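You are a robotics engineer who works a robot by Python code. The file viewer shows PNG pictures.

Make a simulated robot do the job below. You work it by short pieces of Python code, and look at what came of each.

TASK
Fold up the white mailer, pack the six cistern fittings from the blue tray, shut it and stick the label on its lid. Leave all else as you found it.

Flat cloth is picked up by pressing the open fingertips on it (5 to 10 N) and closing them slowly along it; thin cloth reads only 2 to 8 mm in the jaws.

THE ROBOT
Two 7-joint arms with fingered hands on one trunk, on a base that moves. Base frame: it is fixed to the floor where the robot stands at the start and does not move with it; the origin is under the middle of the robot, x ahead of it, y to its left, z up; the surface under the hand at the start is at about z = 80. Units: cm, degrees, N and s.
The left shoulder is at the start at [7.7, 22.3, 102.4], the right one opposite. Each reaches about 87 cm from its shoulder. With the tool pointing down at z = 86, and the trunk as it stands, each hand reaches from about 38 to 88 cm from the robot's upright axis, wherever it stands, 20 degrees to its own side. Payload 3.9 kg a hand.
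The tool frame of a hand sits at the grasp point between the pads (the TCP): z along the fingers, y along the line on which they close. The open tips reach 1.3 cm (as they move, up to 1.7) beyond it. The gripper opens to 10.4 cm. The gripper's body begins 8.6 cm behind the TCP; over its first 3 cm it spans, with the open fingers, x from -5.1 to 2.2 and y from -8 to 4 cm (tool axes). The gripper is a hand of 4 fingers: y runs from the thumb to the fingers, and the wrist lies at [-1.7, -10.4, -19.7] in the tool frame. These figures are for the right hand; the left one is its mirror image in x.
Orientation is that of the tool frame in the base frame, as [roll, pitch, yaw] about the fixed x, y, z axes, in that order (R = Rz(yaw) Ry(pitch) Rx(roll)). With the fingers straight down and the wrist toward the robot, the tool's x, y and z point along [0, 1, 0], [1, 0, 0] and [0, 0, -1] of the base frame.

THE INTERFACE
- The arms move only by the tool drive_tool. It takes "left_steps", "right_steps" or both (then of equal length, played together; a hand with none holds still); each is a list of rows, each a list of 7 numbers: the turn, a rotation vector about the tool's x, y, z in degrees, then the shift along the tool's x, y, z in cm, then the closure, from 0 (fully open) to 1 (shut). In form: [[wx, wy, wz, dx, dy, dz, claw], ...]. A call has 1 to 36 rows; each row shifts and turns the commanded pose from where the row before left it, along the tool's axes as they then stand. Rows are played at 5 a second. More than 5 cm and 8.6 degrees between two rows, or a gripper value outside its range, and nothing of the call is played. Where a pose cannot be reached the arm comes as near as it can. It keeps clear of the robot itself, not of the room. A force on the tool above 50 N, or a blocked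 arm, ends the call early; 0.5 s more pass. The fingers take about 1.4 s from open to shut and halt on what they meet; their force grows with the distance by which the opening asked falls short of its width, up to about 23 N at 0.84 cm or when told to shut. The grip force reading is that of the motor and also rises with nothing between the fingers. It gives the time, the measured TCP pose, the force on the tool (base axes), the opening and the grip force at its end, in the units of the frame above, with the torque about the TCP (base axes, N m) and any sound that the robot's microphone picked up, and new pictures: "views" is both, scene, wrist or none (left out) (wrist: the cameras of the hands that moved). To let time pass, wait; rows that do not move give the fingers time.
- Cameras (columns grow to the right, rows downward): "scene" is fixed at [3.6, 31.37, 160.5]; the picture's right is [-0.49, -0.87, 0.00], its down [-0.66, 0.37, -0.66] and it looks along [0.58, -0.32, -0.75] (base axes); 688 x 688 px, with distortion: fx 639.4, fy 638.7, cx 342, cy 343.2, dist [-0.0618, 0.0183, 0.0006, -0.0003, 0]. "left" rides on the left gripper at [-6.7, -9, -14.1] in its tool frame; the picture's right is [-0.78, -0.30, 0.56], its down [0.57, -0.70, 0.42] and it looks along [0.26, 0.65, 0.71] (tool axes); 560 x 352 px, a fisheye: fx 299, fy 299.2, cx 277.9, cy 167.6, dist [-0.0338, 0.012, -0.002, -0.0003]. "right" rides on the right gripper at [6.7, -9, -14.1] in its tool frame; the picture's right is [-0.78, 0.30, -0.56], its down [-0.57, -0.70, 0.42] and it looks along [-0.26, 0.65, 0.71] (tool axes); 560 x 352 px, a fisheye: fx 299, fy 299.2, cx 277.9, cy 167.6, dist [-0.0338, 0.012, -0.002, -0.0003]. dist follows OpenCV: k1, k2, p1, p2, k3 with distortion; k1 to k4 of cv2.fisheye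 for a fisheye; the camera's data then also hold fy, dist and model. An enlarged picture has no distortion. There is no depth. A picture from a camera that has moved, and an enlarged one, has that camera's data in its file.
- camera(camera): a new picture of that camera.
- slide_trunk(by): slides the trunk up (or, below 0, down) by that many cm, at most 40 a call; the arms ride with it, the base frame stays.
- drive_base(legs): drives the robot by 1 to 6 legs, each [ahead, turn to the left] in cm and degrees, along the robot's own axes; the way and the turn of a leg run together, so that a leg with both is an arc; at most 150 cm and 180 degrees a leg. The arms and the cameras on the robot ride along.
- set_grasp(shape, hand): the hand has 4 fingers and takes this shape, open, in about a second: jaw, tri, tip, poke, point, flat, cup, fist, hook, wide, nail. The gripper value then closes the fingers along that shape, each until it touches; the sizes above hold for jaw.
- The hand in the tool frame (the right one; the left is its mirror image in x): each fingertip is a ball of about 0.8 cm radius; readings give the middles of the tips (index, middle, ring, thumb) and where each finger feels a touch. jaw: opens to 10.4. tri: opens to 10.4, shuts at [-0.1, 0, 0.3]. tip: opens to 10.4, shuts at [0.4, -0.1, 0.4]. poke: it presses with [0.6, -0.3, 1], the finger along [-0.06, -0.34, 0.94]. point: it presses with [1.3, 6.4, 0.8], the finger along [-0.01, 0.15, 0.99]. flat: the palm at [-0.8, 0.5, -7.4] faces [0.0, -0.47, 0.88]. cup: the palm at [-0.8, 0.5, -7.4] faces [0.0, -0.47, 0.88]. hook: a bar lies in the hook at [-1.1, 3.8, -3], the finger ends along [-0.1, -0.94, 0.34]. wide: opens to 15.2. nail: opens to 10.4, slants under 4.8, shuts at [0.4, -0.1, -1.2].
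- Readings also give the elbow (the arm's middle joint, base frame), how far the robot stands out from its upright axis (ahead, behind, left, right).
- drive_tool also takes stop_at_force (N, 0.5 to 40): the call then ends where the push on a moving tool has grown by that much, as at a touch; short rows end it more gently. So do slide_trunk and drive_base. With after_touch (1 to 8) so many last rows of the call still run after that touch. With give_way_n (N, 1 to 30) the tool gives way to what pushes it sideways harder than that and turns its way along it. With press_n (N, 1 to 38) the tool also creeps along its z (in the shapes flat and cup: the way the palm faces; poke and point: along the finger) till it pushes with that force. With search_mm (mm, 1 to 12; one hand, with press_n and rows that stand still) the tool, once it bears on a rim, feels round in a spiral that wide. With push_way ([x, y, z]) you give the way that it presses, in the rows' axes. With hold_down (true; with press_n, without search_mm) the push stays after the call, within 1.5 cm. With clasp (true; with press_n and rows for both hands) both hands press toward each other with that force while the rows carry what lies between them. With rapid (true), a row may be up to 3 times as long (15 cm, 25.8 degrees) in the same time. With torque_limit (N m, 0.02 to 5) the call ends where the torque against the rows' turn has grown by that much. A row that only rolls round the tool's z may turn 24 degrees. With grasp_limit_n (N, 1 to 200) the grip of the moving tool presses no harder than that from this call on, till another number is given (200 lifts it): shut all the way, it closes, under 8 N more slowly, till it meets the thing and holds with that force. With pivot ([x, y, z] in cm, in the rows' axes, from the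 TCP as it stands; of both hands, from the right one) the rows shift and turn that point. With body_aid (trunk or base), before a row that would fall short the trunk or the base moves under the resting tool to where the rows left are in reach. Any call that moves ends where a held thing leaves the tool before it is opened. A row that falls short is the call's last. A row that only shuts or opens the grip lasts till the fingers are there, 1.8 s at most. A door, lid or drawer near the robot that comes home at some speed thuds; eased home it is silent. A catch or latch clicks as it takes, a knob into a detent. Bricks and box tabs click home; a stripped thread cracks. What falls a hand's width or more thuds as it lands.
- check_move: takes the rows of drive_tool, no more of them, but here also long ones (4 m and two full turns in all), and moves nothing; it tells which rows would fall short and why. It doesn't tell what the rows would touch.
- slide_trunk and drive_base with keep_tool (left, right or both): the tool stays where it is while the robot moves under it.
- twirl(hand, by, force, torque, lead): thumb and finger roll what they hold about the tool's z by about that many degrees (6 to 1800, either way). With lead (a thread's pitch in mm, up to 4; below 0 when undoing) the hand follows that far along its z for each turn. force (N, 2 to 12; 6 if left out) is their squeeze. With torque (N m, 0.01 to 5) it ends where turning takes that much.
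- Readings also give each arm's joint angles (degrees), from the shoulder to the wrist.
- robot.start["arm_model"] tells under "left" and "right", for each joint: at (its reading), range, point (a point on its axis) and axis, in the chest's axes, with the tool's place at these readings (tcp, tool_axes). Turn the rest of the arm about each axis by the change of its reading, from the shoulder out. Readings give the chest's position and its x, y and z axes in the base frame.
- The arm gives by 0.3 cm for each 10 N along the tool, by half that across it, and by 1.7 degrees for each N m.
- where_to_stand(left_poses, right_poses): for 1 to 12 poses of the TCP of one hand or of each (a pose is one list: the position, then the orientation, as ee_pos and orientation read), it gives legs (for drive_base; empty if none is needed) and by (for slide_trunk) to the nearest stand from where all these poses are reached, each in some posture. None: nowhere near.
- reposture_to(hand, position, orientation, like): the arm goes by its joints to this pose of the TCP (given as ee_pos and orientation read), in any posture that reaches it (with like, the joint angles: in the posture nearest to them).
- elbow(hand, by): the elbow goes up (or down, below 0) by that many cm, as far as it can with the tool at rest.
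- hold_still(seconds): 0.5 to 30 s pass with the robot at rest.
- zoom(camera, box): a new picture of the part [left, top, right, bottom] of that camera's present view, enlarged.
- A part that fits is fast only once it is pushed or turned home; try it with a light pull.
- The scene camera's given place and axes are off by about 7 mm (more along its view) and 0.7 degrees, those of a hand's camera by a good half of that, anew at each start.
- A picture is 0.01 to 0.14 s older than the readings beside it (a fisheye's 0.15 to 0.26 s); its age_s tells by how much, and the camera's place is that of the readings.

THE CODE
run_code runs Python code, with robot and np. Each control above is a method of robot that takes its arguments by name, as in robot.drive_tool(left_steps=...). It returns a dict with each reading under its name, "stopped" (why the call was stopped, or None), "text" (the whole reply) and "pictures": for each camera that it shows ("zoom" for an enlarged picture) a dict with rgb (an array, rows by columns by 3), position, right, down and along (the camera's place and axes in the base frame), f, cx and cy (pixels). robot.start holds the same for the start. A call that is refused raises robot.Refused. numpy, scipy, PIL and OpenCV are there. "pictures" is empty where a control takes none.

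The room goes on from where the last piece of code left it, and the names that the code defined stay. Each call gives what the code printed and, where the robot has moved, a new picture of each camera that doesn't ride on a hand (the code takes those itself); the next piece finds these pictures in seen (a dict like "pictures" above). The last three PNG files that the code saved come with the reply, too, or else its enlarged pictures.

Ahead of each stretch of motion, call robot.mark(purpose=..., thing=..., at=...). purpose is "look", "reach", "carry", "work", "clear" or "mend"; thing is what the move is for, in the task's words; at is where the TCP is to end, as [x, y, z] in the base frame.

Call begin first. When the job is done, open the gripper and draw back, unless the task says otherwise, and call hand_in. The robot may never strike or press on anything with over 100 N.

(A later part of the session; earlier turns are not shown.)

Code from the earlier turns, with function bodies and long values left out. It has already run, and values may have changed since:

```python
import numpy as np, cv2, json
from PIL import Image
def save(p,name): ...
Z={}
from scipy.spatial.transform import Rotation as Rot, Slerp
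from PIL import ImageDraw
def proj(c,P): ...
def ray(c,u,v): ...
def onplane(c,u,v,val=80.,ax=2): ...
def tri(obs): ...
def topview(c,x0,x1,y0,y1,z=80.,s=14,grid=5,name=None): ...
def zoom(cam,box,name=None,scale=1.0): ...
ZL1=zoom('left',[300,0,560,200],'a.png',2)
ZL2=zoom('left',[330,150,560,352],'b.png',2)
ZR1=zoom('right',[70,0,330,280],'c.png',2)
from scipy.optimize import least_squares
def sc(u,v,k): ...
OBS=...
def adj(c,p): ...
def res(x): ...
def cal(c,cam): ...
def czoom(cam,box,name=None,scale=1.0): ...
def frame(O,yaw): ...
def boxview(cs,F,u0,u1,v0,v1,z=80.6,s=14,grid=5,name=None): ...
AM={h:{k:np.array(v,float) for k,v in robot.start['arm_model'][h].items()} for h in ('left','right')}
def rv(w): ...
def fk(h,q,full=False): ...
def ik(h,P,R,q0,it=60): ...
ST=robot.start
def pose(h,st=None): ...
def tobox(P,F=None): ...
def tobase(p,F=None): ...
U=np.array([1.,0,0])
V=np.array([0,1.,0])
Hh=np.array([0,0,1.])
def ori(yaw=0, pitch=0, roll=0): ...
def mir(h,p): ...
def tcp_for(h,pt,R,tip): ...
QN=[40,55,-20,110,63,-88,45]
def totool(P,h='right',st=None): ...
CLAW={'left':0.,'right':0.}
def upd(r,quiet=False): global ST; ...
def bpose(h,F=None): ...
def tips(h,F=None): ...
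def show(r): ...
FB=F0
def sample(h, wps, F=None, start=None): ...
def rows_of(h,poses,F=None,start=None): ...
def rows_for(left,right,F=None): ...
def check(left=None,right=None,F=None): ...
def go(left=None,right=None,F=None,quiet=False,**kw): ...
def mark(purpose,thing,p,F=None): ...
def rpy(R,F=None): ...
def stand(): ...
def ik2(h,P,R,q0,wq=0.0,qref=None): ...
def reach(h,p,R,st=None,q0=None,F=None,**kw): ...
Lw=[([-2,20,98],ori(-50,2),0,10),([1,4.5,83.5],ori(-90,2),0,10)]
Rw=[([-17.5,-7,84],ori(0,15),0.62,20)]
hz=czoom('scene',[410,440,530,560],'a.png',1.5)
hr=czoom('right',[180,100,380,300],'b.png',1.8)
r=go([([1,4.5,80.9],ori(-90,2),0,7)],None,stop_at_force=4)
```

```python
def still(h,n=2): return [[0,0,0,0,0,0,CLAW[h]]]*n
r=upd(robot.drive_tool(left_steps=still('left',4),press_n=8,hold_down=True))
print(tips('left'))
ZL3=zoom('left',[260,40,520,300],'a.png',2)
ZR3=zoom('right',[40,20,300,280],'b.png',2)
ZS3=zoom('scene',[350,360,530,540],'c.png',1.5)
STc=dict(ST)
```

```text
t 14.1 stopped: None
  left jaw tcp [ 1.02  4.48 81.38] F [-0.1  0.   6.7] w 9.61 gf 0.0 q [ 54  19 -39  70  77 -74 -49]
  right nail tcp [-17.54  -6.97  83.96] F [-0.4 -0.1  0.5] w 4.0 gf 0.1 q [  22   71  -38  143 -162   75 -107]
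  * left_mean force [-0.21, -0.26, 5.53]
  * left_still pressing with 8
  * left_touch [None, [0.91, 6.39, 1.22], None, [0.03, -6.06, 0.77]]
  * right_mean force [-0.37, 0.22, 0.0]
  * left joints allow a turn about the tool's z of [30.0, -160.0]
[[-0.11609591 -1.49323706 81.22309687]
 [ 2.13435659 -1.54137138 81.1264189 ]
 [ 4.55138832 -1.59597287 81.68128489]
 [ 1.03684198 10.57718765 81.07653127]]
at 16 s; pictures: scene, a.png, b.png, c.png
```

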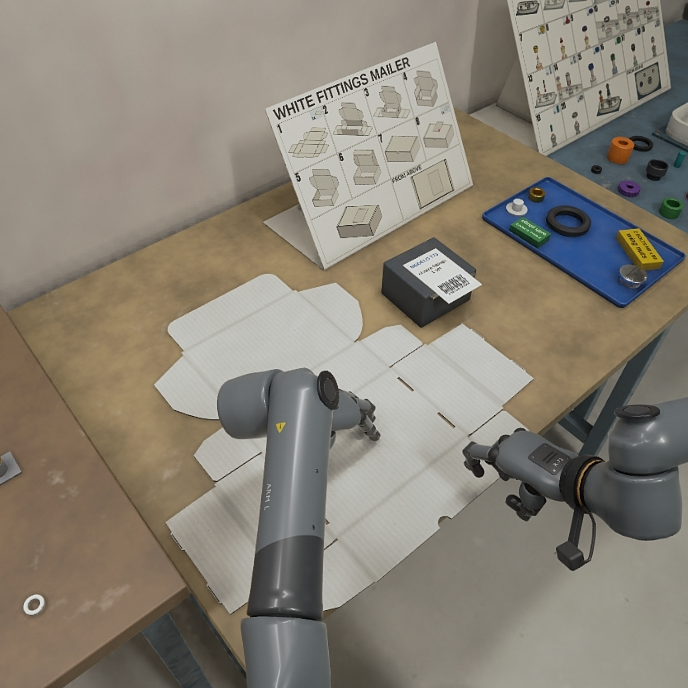

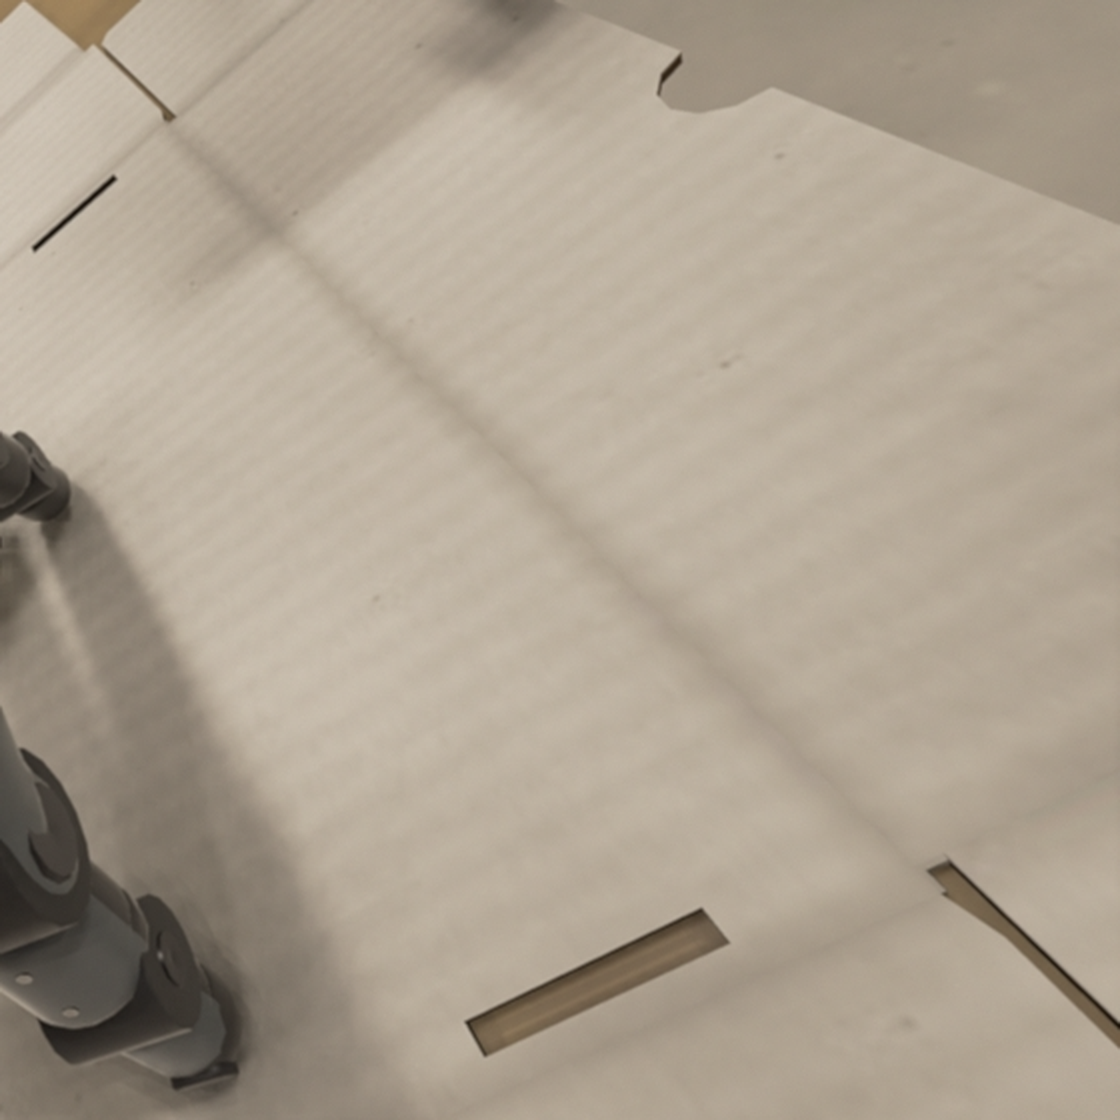

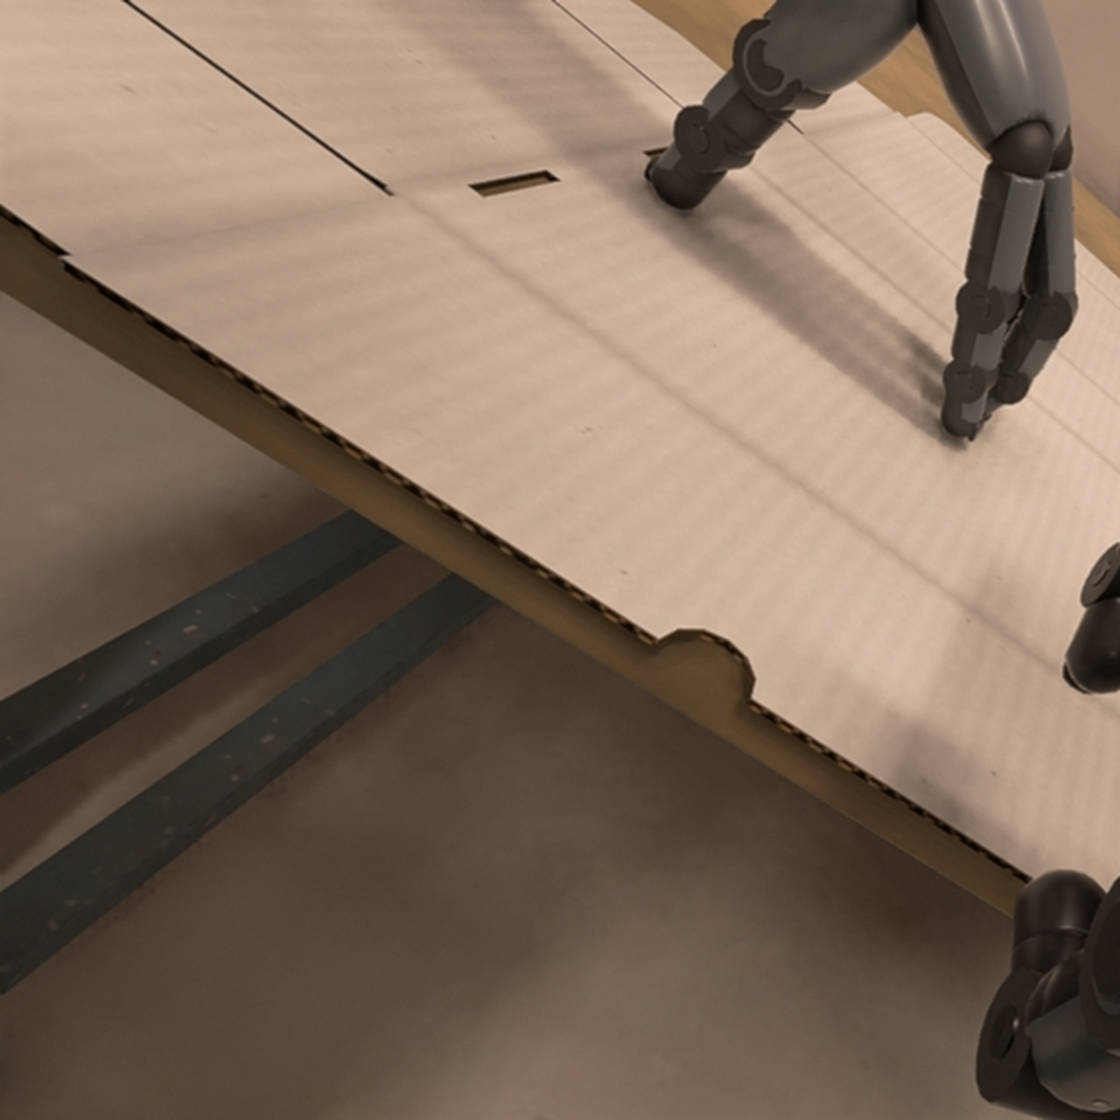

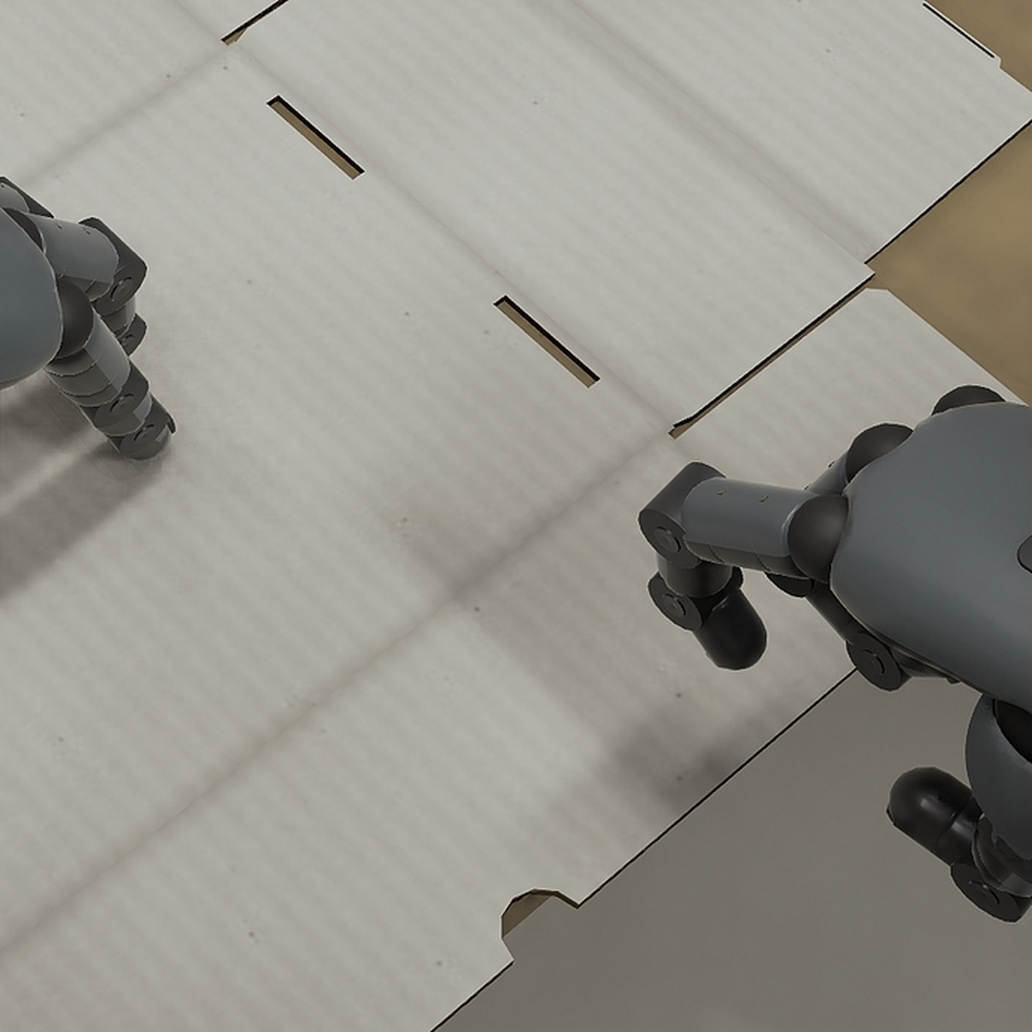

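```python
OBS['H']+=[('l',ZL3,*sc(702,908,2)),('r',ZR3,*sc(485,197,2))]
OBS['H2']=[('l',ZL3,*sc(465,1022,2)),('r',ZR3,*sc(559,179,2)),('l',ZL2,*sc(776,204,2)),('s',Z[0],*sc(449,675,1.5))]
OBS['nL']=[('l',ZL3,*sc(772,87,2)),('r',ZR3,*sc(654,638,2)),('s',ZS3,*sc(513,961,1.5))]
OBS['nR']=[('l',ZL3,*sc(680,52,2)),('r',ZR3,*sc(752,697,2)),('s',ZS3,*sc(579,905,1.5))]
OBS['S1']=[('l',ZL3,*sc(295,213,2)),('r',ZR3,*sc(968,620,2)),('s',ZS3,*sc(476,609,1.5))]
OBS['S2']=[('l',ZL3,*sc(418,45,2)),('r',ZR3,*sc(994,773,2)),('s',ZS3,*sc(679,695,1.5))]
OBS['S3']=[('l',ZL3,*sc(779,156,2)),('r',ZR3,*sc(624,572,2)),('s',ZS3,*sc(439,963,1.5))]
OBS['RF']=[('l',ZL3,*sc(117,179,2)),('s',ZS3,*sc(591,387,1.5))]
names=list(OBS)
grp={id(ZL1):0,id(ZL2):0,id(ZR1):1,id(ZL3):2,id(ZR3):3}
P0=np.array([tri([(cal(c,{'s':'scene','l':'left','r':'right'}[k]),u,v) for k,c,u,v in OBS[n]])[0] for n in names])
def res(x):
    cp={'s':x[0:6],'l':x[6:12],'r':x[12:18]}; nz=x[18:42].reshape(4,6); P=x[42:].reshape(-1,3); out=[]
    for i,n in enumerate(names):
        for k,c,u,v in OBS[n]:
            pp=cp[k]+(nz[grp[id(c)]] if id(c) in grp else 0)
            out+=list((proj(adj(c,pp),P[i])[0]-[u,v])/0.7)
        if n not in('lab','J'): out.append((P[i,2]-80.2)/0.05)
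    out+=list(x[0:6]/[.4,.4,.7,.4,.4,.4])+list(x[6:12]/[.25,.25,.35,.25,.25,.25])+list(x[12:18]/[.25,.25,.35,.25,.25,.25])
    out+=list((nz/[.06,.06,.06,.1,.1,.1]).ravel())
    return np.array(out)
sol=least_squares(res,np.r_[np.zeros(42),P0.ravel()],loss='soft_l1')
print(np.round(sol.x[:42].reshape(-1,6),2), sol.cost)
for n,p in zip(names,sol.x[42:].reshape(-1,3)): print(n,np.round(tobox(p),2),end='; ')
CP={'scene':sol.x[0:6],'left':sol.x[6:12],'right':sol.x[12:18]}
ZT=80.2; c0=cal(Z[0],'scene')
W={k:onplane(c0,*sc(u,v,1.5),ZT) for k,(u,v) in {'slotLB':(351,564),'slotLF':(489,722),'slotRB':(660,353),'slotRF':(803,481),'cFL':(510,765),'cFR':(842,499),'cBL':(316,543),'cBR':(641,324),'lidL':(113,288),'lidR':(402,130),'G':(236,959),'RinF':(1010,354)}.items()}
O=(W['slotLB']+W['slotLF']+W['slotRB']+W['slotRF'])/4
d=W['G']-W['RinF']; yaw=np.degrees(np.arctan2(-d[0],d[1])); print('\n',O,yaw, tobox(O))
F0=frame(O,yaw); FB=F0
for k in W: print(k,np.round(tobox(W[k]),2),end='; ')
print(); print(tips('right'))
```

```text
[[-0.8  -0.06  0.82  0.48  0.64 -0.18]
 [ 0.07  0.21 -0.14 -0.03 -0.06  0.35]
 [-0.33  0.4   0.59 -0.09 -0.29  0.16]
 [ 0.    0.01 -0.   -0.05 -0.06 -0.03]
 [-0.01 -0.03  0.03  0.01 -0.03  0.01]
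 [-0.    0.   -0.    0.05  0.05  0.09]
 [ 0.    0.05 -0.02 -0.02 -0.    0.01]] 19.87157307360092
A [29.54 18.71 80.2 ]; B [32.66 11.85 80.2 ]; C [ 32.6  -11.58  80.21]; D [ 29.49 -18.48  80.2 ]; E [ 23.34 -18.51  80.2 ]; F [ 14.27 -20.31  80.21]; G [-7.87 29.09 80.21]; H [-6.27 12.16 80.2 ]; I [ 6.14 12.13 80.2 ]; J [ 33.48 -19.1   80.3 ]; K [  6.06 -11.79  80.21]; M [-8.62 20.88 80.19]; N [ 16.32 -11.64  80.19]; lab [ 19.53 -25.12  87.46]; H2 [-2.81 12.16 80.21]; nL [-16.32   1.38  80.18]; nR [-16.31  -0.86  80.19]; S1 [-9.16 -4.69 80.21]; S2 [-14.07  -6.81  80.23]; S3 [-15.25   2.76  80.2 ]; RF [ -6.36 -11.84  80.19]; 
 [46.99478166  2.91505139 80.2       ] 10.572054102675551 [-4.86625520e-02  1.83700034e-01  8.02000000e+01]
slotLB [ 6.19 11.94 80.2 ]; slotLF [-6.19 11.97 80.2 ]; slotRB [  6.21 -12.    80.2 ]; slotRF [ -6.2  -11.91  80.2 ]; cFL [-8.73 12.64 80.2 ]; cFR [ -8.53 -12.76  80.2 ]; cBL [ 8.57 12.67 80.2 ]; cBR [  8.71 -12.68  80.2 ]; lidL [32.69 11.73 80.2 ]; lidR [ 32.67 -11.7   80.2 ]; G [-7.88 28.87 80.2 ]; RinF [ -7.88 -29.01  80.2 ]; 
[[-15.19027173  -6.1978725   85.8403762 ]
 [-19.07346017  -8.31725218  88.28014613]
 [-19.5203621  -10.17788949  88.9648413 ]
 [-20.58725124  -7.03867019  84.45546775]]
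at 16 s; pictures: none, as the robot has not moved
```

```python
TH=np.array([0.15,-2.88,-1.29]); ZC=80.13
def fw(th,r,off,v):
    a=np.radians(th); return np.array([-8.45-r*np.cos(a)-off*np.sin(a),v,ZC+r*np.sin(a)-off*np.cos(a)])
def wp(h,pt,R,tip,c=None,n=None): return (tcp_for(h,pt,R,tip),R,c,n)
v=-8.0
Rw=[wp('right',[-18.2,v,79.3],ori(0,29),TH,None,5),wp('right',[-16.05,v,79.0],ori(0,30),TH,None,3),
    wp('right',fw(12,7.3,.9,v),ori(0,28),TH,None,3),wp('right',fw(35,6.9,.9,v),ori(0,22),TH,None,3),wp('right',fw(60,6.6,.9,v),ori(0,16),TH,None,3),
    wp('right',fw(85,6.5,.9,v),ori(0,12),TH,None,3),wp('right',fw(110,6.5,.9,v),ori(0,10),TH,None,4)]
check(None,Rw)
for P,R,c in sample('right',Rw)[:12]: print(np.round(P+R@TH,2),np.round(P+R@[1,2.69,-1.22],2))
```

```text
right 24 rows; max step 1.32 max turn 3.71
every row is in reach
right fingertips at the last pose, as now bent (base frame): [[46.7, -4.4, 87.4], [43.5, -7.1, 90.2], [43.5, -9.1, 90.9], [41.5, -6.3, 86.5]]
[-20.32  -7.19  83.68] [-14.98  -6.35  85.26]
[-19.91  -7.43  82.43] [-14.67  -6.59  84.31]
[-19.39  -7.7   81.04] [-14.28  -6.85  83.26]
[-18.8   -7.91  79.88] [-13.82  -7.06  82.38]
[-18.2  -8.   79.3] [-13.29  -7.15  81.94]
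[-17.42  -8.    79.15] [-12.54  -7.15  81.83]
[-16.55  -8.    79.04] [-11.69  -7.15  81.75]
[-16.05  -8.    79.  ] [-11.19  -7.15  81.72]
[-15.94  -8.    79.3 ] [-11.07  -7.15  82.  ]
[-15.88  -8.    80.  ] [-10.97  -7.15  82.64]
[-15.78  -8.    80.77] [-10.83  -7.15  83.32]
[-15.52  -8.    81.58] [-10.5   -7.15  83.99]
at 18 s; pictures: scene
```

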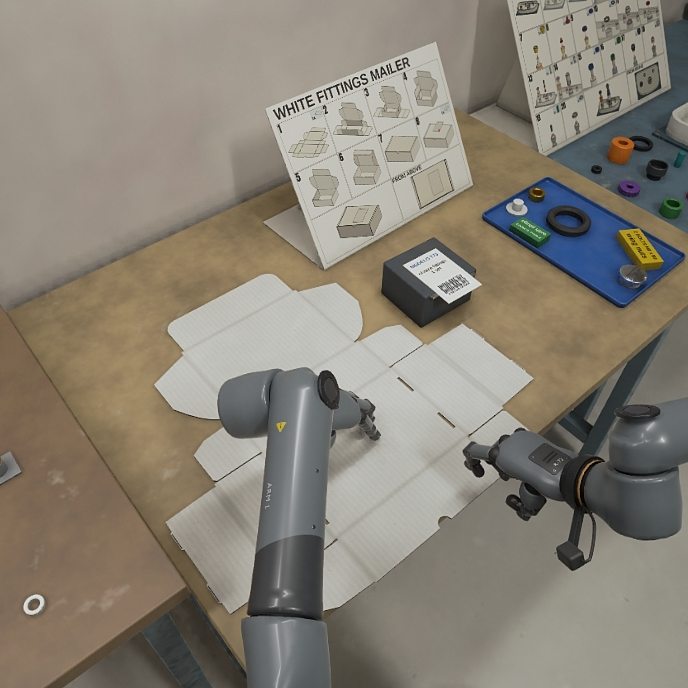

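```python
mark('work','fold the white mailer front wall',Rw[-1][0])
ps=sample('right',Rw); ps+= [ps[-1]]*3
r=go(None,ps); print(tips('right'))
a=czoom('scene',[330,380,560,610],'a.png',1.5)
b=czoom('left',[260,0,560,300],'b.png',1.8)
```

```text
t 25.9 stopped: None
  left jaw tcp [ 1.1   4.34 81.34] F [-0.3  1.3  7.4] w 9.28 gf 0.0 q [ 55  19 -39  70  77 -75 -49]
  right nail tcp [-4.28 -8.07 85.64] F [-4.3 -0.6 -1.9] w 4.0 gf 0.1 q [ 130   43 -145  113 -139   32  -51]
  * left_mean force [0.61, 0.88, 6.2]
  * left_still pressing with 8
  * left_touch [None, [0.9, 6.28, 1.2], None, [-0.5, -6.37, 0.8]]
  * right_mean force [-4.24, -0.94, -1.78]
  * right_touch [None, None, None, [-0.17, -2.27, -0.73]]
  * right joints allow a turn about the tool's z of [360.0, -100.0]
[[ -1.84885942  -7.05912017  87.31631083]
 [ -5.48940077  -9.20965729  90.08127896]
 [ -5.86164585 -11.0743346   90.79885274]
 [ -7.33988079  -7.93738927  86.40547187]]
at 27 s; pictures: scene, a.png, b.png
```

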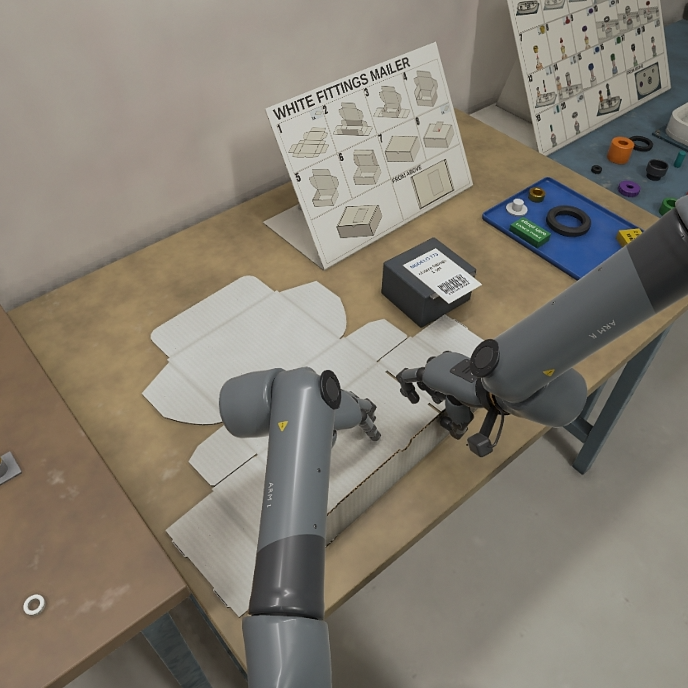

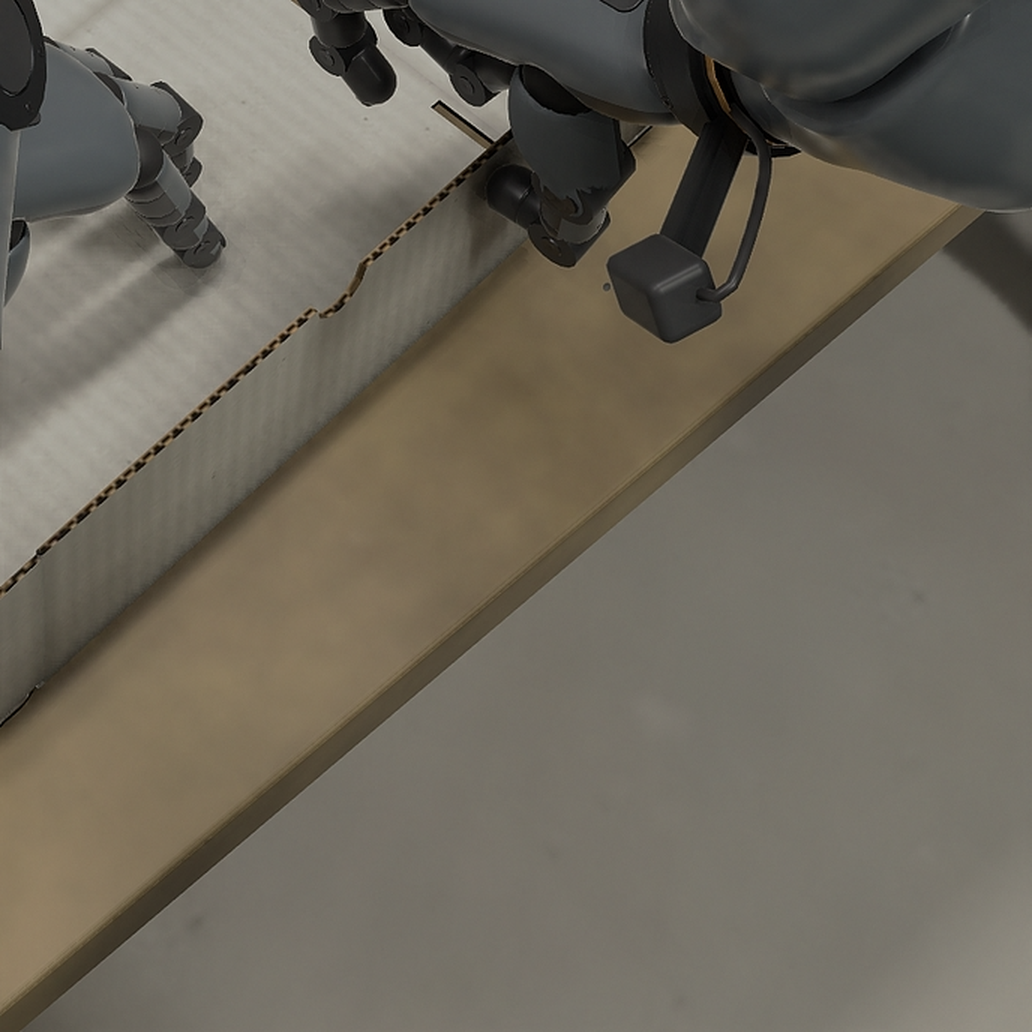

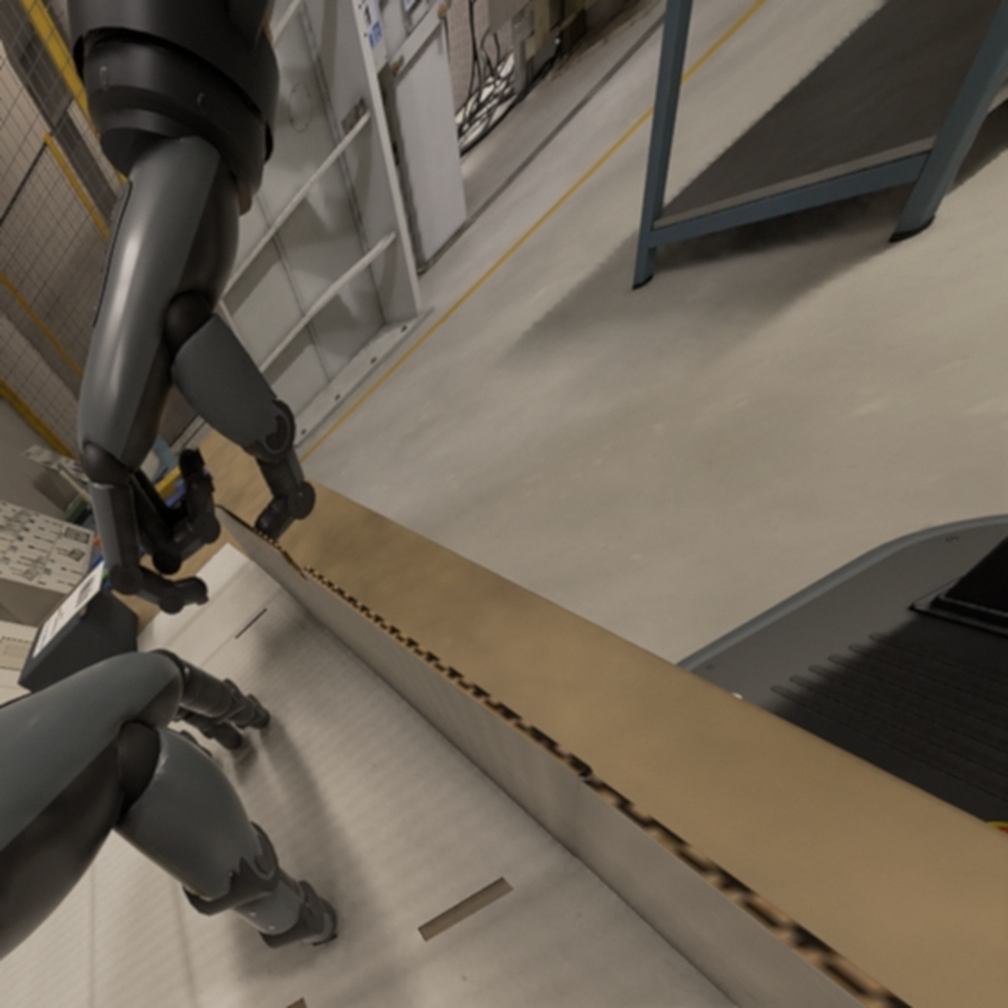

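```python
UB,VB=8.42,12.8
PAN={'base':(None,None,None,[(-UB,-VB),(UB,-VB),(UB,VB),(-UB,VB)]),
'front':('base',(-UB,0),(0,1),[(-UB,-12.5),(-16.28,-12.5),(-16.28,-1.1),(-15.2,0),(-16.28,1.1),(-16.28,12.5),(-UB,12.5)]),
'back':('base',(UB,0),(0,-1),[(UB,-12.5),(16.2,-12.5),(16.2,12.5),(UB,12.5)]),
'lid':('back',(16.2,0),(0,-1),[(16.2,-11.72),(32.7,-11.72),(32.7,11.72),(16.2,11.72)]),
'tuck':('lid',(32.6,0),(0,-1),[(32.6,-11.25),(37.7,-11.25),(39.3,-10.6),(40,-9),(40,9),(39.3,10.6),(37.7,11.25),(32.6,11.25)])}
for sd,g in (('L',1),('R',-1)):
    PAN['ef'+sd]=('front',(0,12.5*g),(g,0),[(-8.78,12.5*g),(-8.78,20.1*g),(-9.1,20.45*g),(-14.5,20.45*g),(-15.7,17.95*g),(-16.1,12.5*g)])
    PAN['eb'+sd]=('back',(0,12.5*g),(g,0),[(8.72,12.5*g),(8.72,20.1*g),(9.05,20.45*g),(14.4,20.45*g),(15.6,17.95*g),(16.0,12.5*g)])
    PAN['side'+sd]=('base',(0,VB*g),(g,0),[(-8.55,VB*g),(-8.55,20.7*g),(8.55,20.7*g),(8.55,VB*g)])
    PAN['strip'+sd]=('side'+sd,(0,20.7*g),(g,0),[(-8.2,20.7*g),(-8.2,21.25*g),(8.2,21.25*g),(8.2,20.7*g)])
    PAN['in'+sd]=('strip'+sd,(0,21.25*g),(g,0),[(-8.18,21.25*g),(-7.88,28.93*g),(-6.1,28.93*g),(-5.9,29.2*g),(-3.05,29.2*g),(-2.85,28.93*g),(2.85,28.93*g),(3.05,29.2*g),(5.9,29.2*g),(6.1,28.93*g),(7.88,28.93*g),(8.18,21.25*g)])
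    PAN['dust'+sd]=('lid',(0,11.72*g),(g,0),[(16.4,11.72*g),(16.6,12.8*g),(17.5,14.3*g),(19.7,16.5*g),(23.4,18.6*g),(29.6,18.6*g),(32.1,11.72*g)])
SLOT=[[(a*2.8,g*11.95),(a*6.22,g*11.95),(a*6.22,g*12.42),(a*2.8,g*12.42)] for a in(1,-1) for g in (1,-1)]
B=dict(u=0,v=0,yaw=0,z=0,roll=0,pitch=0,**{k:0. for k in PAN if k!='base'})
def pT(B,n):
    if n=='base':
        R=rv(Hh*np.radians(B['yaw']))@rv(U*np.radians(B['roll']))@rv(V*np.radians(B['pitch'])); return R,np.array([B['u'],B['v'],ZC+B['z']])
    par,p,a,_=PAN[n]; R,t=pT(B,par); p=np.array([*p,0.]); Ri=rv(np.array([*a,0.])*np.radians(B[n]))
    return R@Ri,R@(p-Ri@p)+t
def bp(B,n,u,v,w=0.):
    R,t=pT(B,n); return R@np.array([u,v,w])+t
def overlay(c,B,name,scale=1.5,only=None,extra=None):
    im=Image.fromarray(c['rgb']); im=im.resize((int(im.width*scale),int(im.height*scale)),Image.LANCZOS); d=ImageDraw.Draw(im,'RGBA')
    polys=[(n,PAN[n][3]) for n in PAN if only is None or n in only]+[('base',s_) for s_ in SLOT]
    for n,poly in polys:
        P=np.array([bp(B,n,u,v,0.05) for u,v in poly+poly[:1]]); P=np.concatenate([np.linspace(a,b,8) for a,b in zip(P[:-1],P[1:])])
        Pw=tobase(P,F0); ok=(Pw-c['position'])@c['along']>1
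        uv=(proj(c,Pw)+.5)*scale-.5
        for i in range(len(uv)-1):
            if ok[i] and ok[i+1]: d.line([tuple(uv[i]),tuple(uv[i+1])],fill=(255,0,0,150),width=1)
    if extra is not None:
        for q in (proj(c,tobase(np.atleast_2d(extra),F0))+.5)*scale-.5: d.ellipse([q[0]-3,q[1]-3,q[0]+3,q[1]+3],outline=(0,255,0,255))
    im.save(name)
def fitB(B,keys,obs):
    def f(x):
        b={**B,**dict(zip(keys,x))}
        return np.concatenate([proj(c,tobase(bp(b,n,u,v,0.05),F0))[0]-sc(px,py,k) for c,k,n,u,v,px,py in obs])
    s_=least_squares(f,[B[k] for k in keys]); b={**B,**dict(zip(keys,s_.x))}
    print({k:round(float(b[k]),2) for k in keys},'res',np.round(np.abs(s_.fun).reshape(-1,2).max(1),1)); return b
def SC(): return cal(robot.camera(camera='scene')['pictures']['scene'],'scene')
s1=SC()
B=fitB(B,['u','v','yaw','front'],[(s1,1,'dustL',29.6,18.6,141,394),(s1,1,'lid',32.7,11.72,167,358),(s1,1,'dustR',29.6,-18.6,319,281),(s1,1,'ebR',14.4,-20.45,386,319),(s1,1,'inL',7.88,28.93,165,530),
 (a,1.5,'front',-16.28,1.1,312,312),(a,1.5,'front',-16.28,-1.1,364,263),(a,1.5,'front',-16.28,12.5,40,552)])
zz=czoom('scene',[130,250,520,640]); overlay(zz,B,'a.png')
```

```text
{'u': 1.09, 'v': 0.12, 'yaw': 4.2, 'front': 91.21} res [1.3 1.  1.7 1.3 0.1 1.8 2.1 0.8]
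at 29 s; pictures: a.png
```

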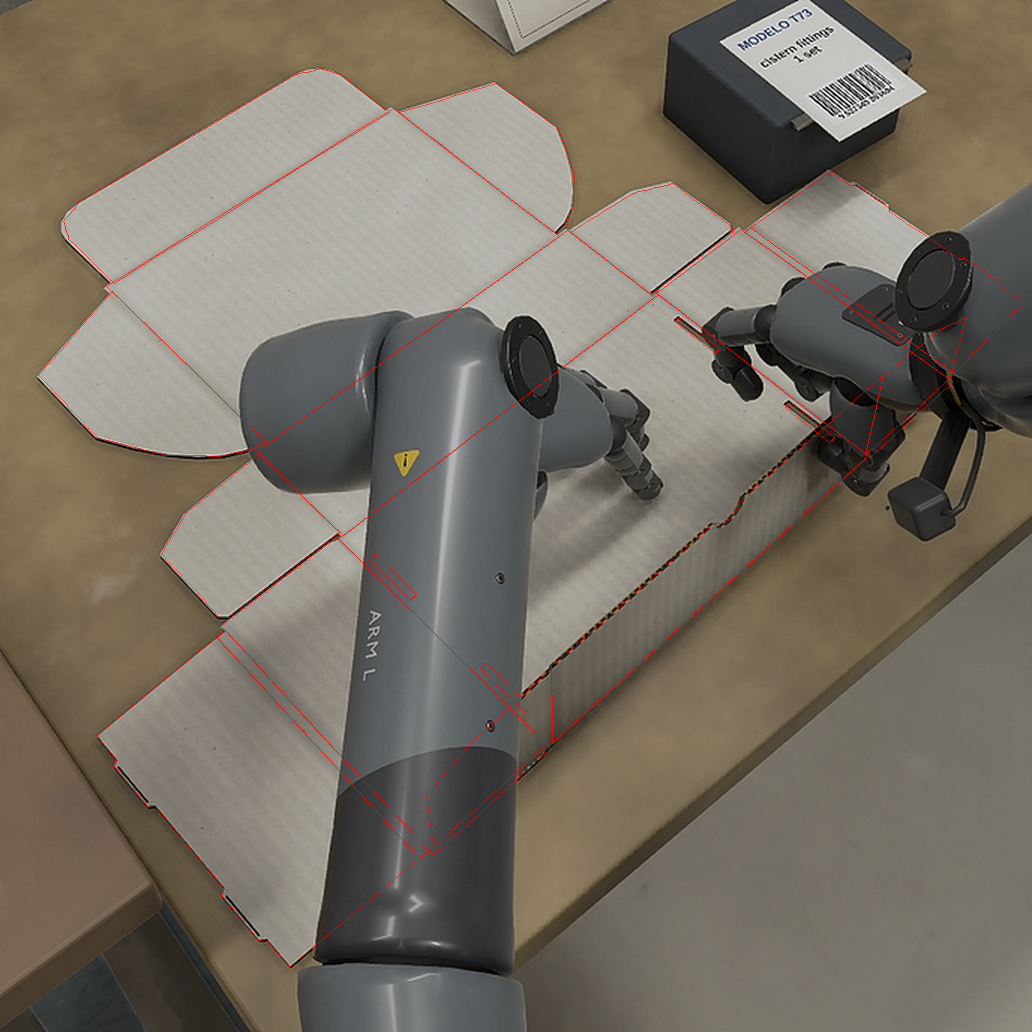

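```python
r=upd(robot.drive_tool(left_steps=still('left',4),press_n=16,hold_down=True)); print(ST['left_fingertips'])
def curF(B):
    return frame(tobase([B['u'],B['v'],0],F0),np.degrees(np.arctan2(F0[1][1,0],F0[1][0,0]))+B['yaw'])
FB=curF(B); t=tips('right')[3]; print(t); v=t[1]
R=bpose('right')[1]
Rw=[wp('right',fw(100,6.2,.8,v),R,TH,None,3),wp('right',fw(110,6.2,.8,v),R,TH,None,3)]
ps=sample('right',Rw); ps+=[ps[-1]]*3
r=go(None,ps,stop_at_force=6); print(tips('right'))
zz=czoom('scene',[130,250,520,640]); overlay(zz,B,'a.png')
```

```text
t 32.1 stopped: None
  left jaw tcp [ 0.98  4.37 81.34] F [-2.   0.4 14.9] w 9.36 gf 0.1 q [ 54  19 -39  70  76 -74 -48]
  right nail tcp [-4.26 -8.06 85.94] F [-3.1  0.2 -1.2] w 3.97 gf 0.0 q [ 130   43 -145  113 -139   32  -51]
  * left_mean force [-1.79, 0.26, 13.41]
  * left_still pressing with 16
  * left_touch [None, [0.81, 6.17, 1.23], None, [-0.42, -6.49, 0.82]]
  * right_mean force [-2.83, -0.67, -0.88]
  * right_touch [None, None, None, [-0.26, -2.17, -0.73]]
  * left joints allow a turn about the tool's z of [30.0, -90.0]
[[-1.13, 5.97, 0.37], [1.06, 5.95, 0.46], [3.54, 6.08, -0.06], [-0.04, -5.84, 0.11]]
[-9.06218789 -7.59159424 86.70678687]
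t 34.2 stopped: None
  left jaw tcp [ 0.21  4.25 81.35] F [-1.2  1.3 16.8] w 9.4 gf 0.1 q [ 54  19 -39  70  76 -74 -48]
  right nail tcp [-4.1 -7.9 85.5] F [-3.4  1.9  1.6] w 4.0 gf 0.1 q [ 123   49 -138  108 -135   34  -64]
  * left_mean force [-0.77, 0.7, 16.69]
  * left_still pressing with 16
  * left_touch [None, [0.86, 6.26, 1.15], None, [-0.4, -6.48, 0.81]]
  * right_mean force [-4.01, 0.78, 0.68]
  * right_touch [None, None, None, [-0.46, -2.24, -0.57]]
  * right joints allow a turn about the tool's z of [360.0, -110.0]
[[ -1.61104739  -7.08128797  87.1838058 ]
 [ -5.42564246  -8.91749928  89.94072302]
 [ -5.94968962 -10.74227674  90.66602419]
 [ -7.12973611  -7.59331362  86.27385826]]
at 34 s; pictures: scene, a.png
```

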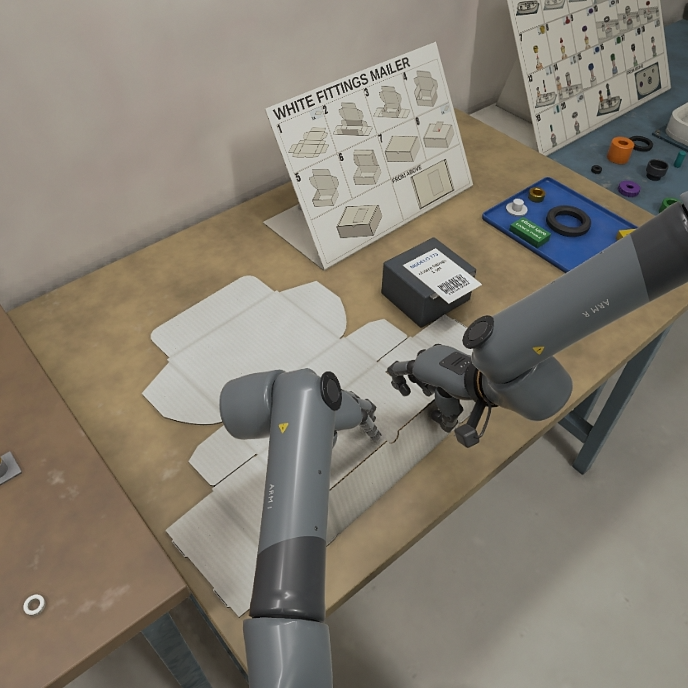

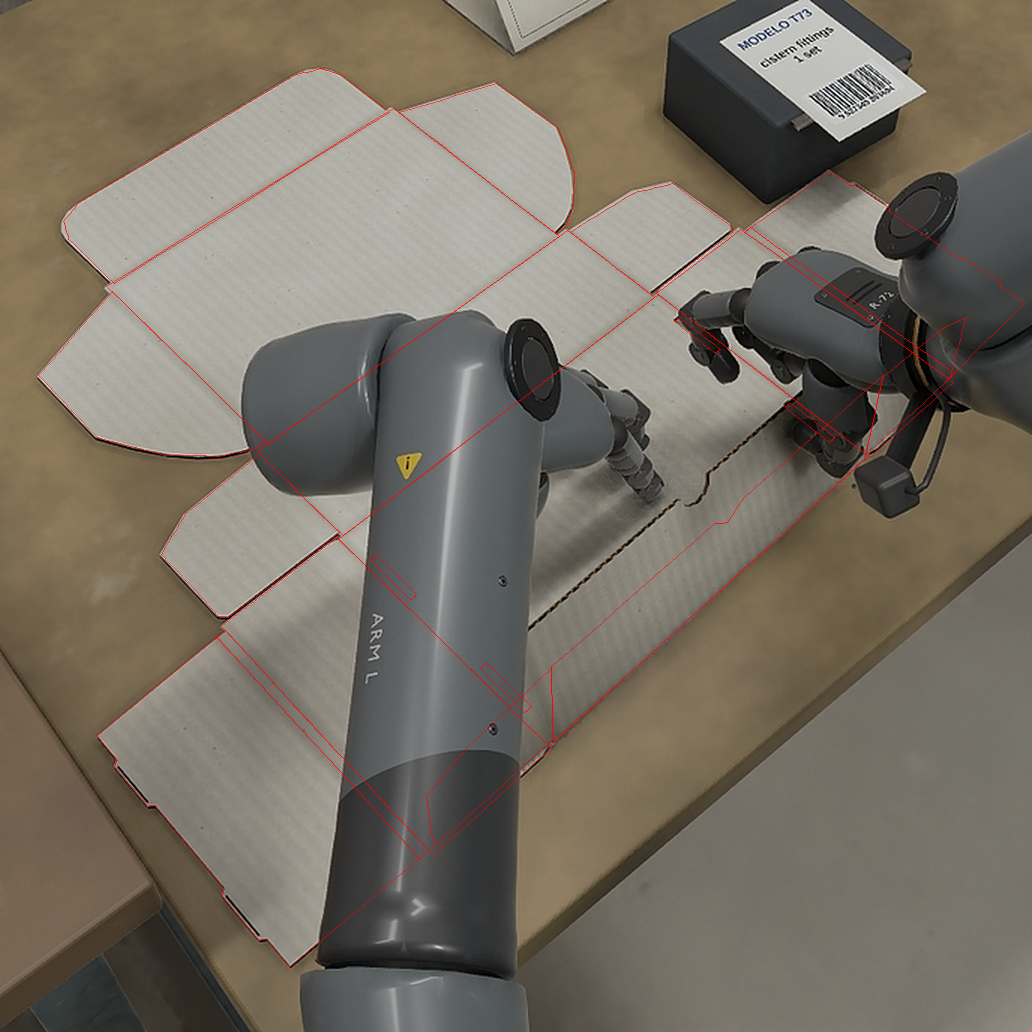

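```python
B=fitB(B,['front'],[(zz,1.5,'front',-16.28,1.1,677,500),(zz,1.5,'front',-16.28,-1.1,706,474)])
Rw=[wp('right',[-10.5,v-1,86.3],R,TH,None,3),wp('right',[-14,-17.5,85.5],ori(0,10),TH,None,5)]
mark('reach','white mailer front right ear',Rw[-1][0])
r=go(None,Rw); print(tips('right'))
zz=czoom('scene',[130,250,520,640]); overlay(zz,{**B,'front':90},'a.png')
```

```text
{'front': 109.97} res [0.9 0.3]
t 37.3 stopped: None
  left jaw tcp [ 0.24  4.29 81.37] F [-3.   1.2 14.9] w 9.32 gf 0.0 q [ 54  19 -39  70  77 -74 -49]
  right nail tcp [-10.56 -17.63  84.67] F [ 0.5 -0.4  0.6] w 3.98 gf 0.1 q [ 110   86 -129  120 -142   32  -94]
  * left_still pressing with 16
  * left_touch [None, [0.87, 6.33, 1.33], None, [-0.44, -6.47, 0.94]]
  * right joints allow a turn about the tool's z of [320.0, -20.0]
[[ -8.10974366 -16.63278418  86.32656042]
 [-11.75790365 -18.72580409  89.12541667]
 [-12.14579582 -20.58144531  89.85797065]
 [-13.60076873 -17.59957159  85.54472559]]
at 38 s; pictures: scene, a.png
```

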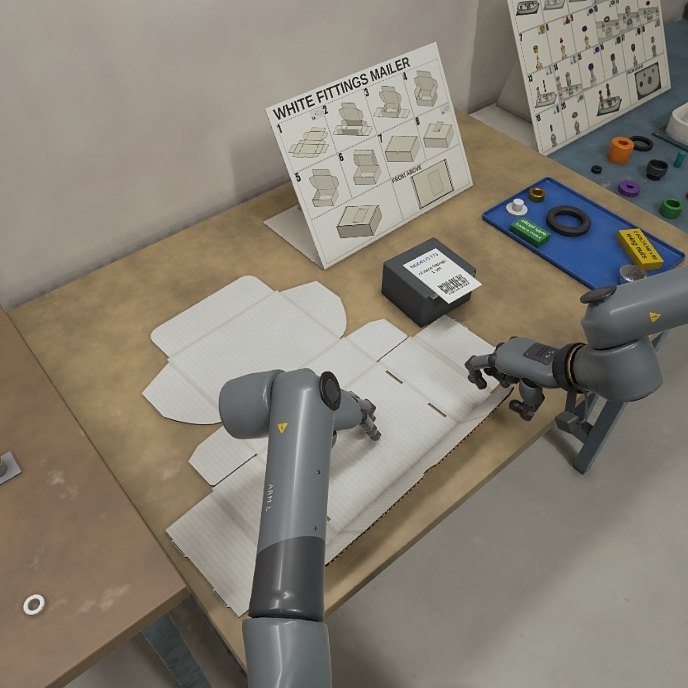

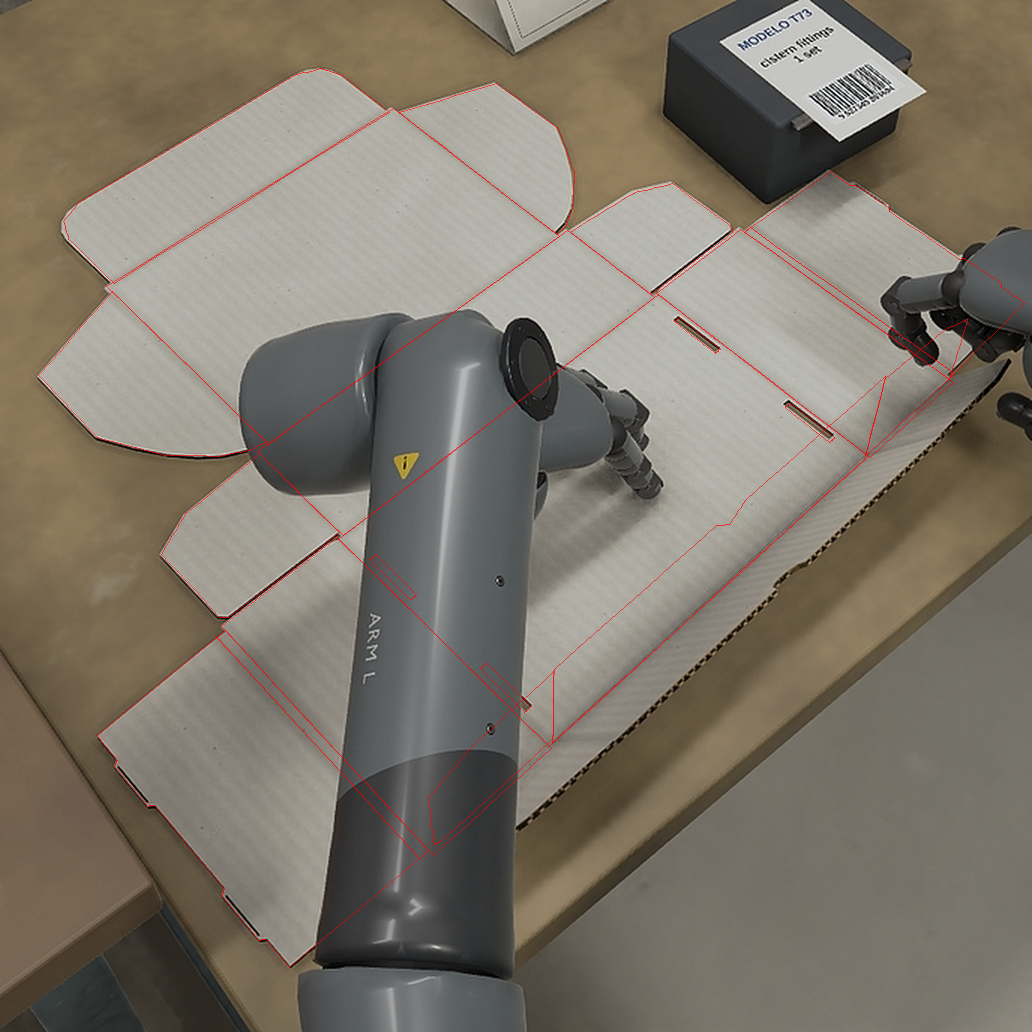

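```python
B=fitB(B,['front'],[(zz,1.5,'front',-16.28,1.1,774,593),(zz,1.5,'front',-16.28,-1.1,808,563)])
zz=czoom('scene',[330,380,530,580]); overlay(zz,B,'a.png')
print(r['text'])
```

```text
{'front': 57.83} res [2.2 1.4]
time_s: 37.3
left_ee_pos: [47.18, 7.44, 81.37]
left_orientation: [178.2, -0.4, 10.8]
left_force: [-3.2, 0.4, 14.9]
left_still pressing with: 16
left_torque: [0.39, 0.1, -0.03]
left_grip_width: 9.32
left_finger_force: 0.0
left_shape: jaw
left_fingertips: [[-1.13, 5.97, 0.37], [1.08, 6.0, 0.38], [3.54, 6.08, -0.06], [-0.1, -5.84, 0.12]]
left_touch: [-, [0.87, 6.33, 1.33], -, [-0.44, -6.47, 0.94]]
left_joint angles: [54.4, 19.3, -38.8, 69.8, 76.7, -74.4, -48.6]
left_elbow: [13.36, 30.35, 98.84]
right_ee_pos: [42.33, -16.5, 84.67]
right_orientation: [170.2, 0.2, 104.5]
right_force: [0.6, -0.3, 0.6]
right_torque: [0.02, -0.03, -0.02]
right_grip_width: 3.98
right_finger_force: 0.1
right_shape: nail
right_fingertips: [[1.0, 2.69, -1.22], [-1.12, -0.42, -4.59], [-2.98, -0.67, -5.37], [0.01, -2.85, -1.38]]
right_joint angles: [109.9, 86.2, -129.1, 120.2, -141.8, 32.1, -94.0]
right_elbow: [14.5, -42.59, 124.96]
right joints allow a turn about the tool's z of: [320.0, -20.0]
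trunk travel left (down, up): [-57.8, 36.2]
robot x, y, heading: [-14.59, -1.35, 10.6]
stands out: [68.8, 24.2, 33.7, 53.8]
chest position: [-14.96, -1.39, 112.42]
chest axes: [[0.9829, 0.1844, 0.002], [-0.1844, 0.9829, -0.0002], [-0.0021, -0.0001, 1.0]]
at 40 s; pictures: a.png
```

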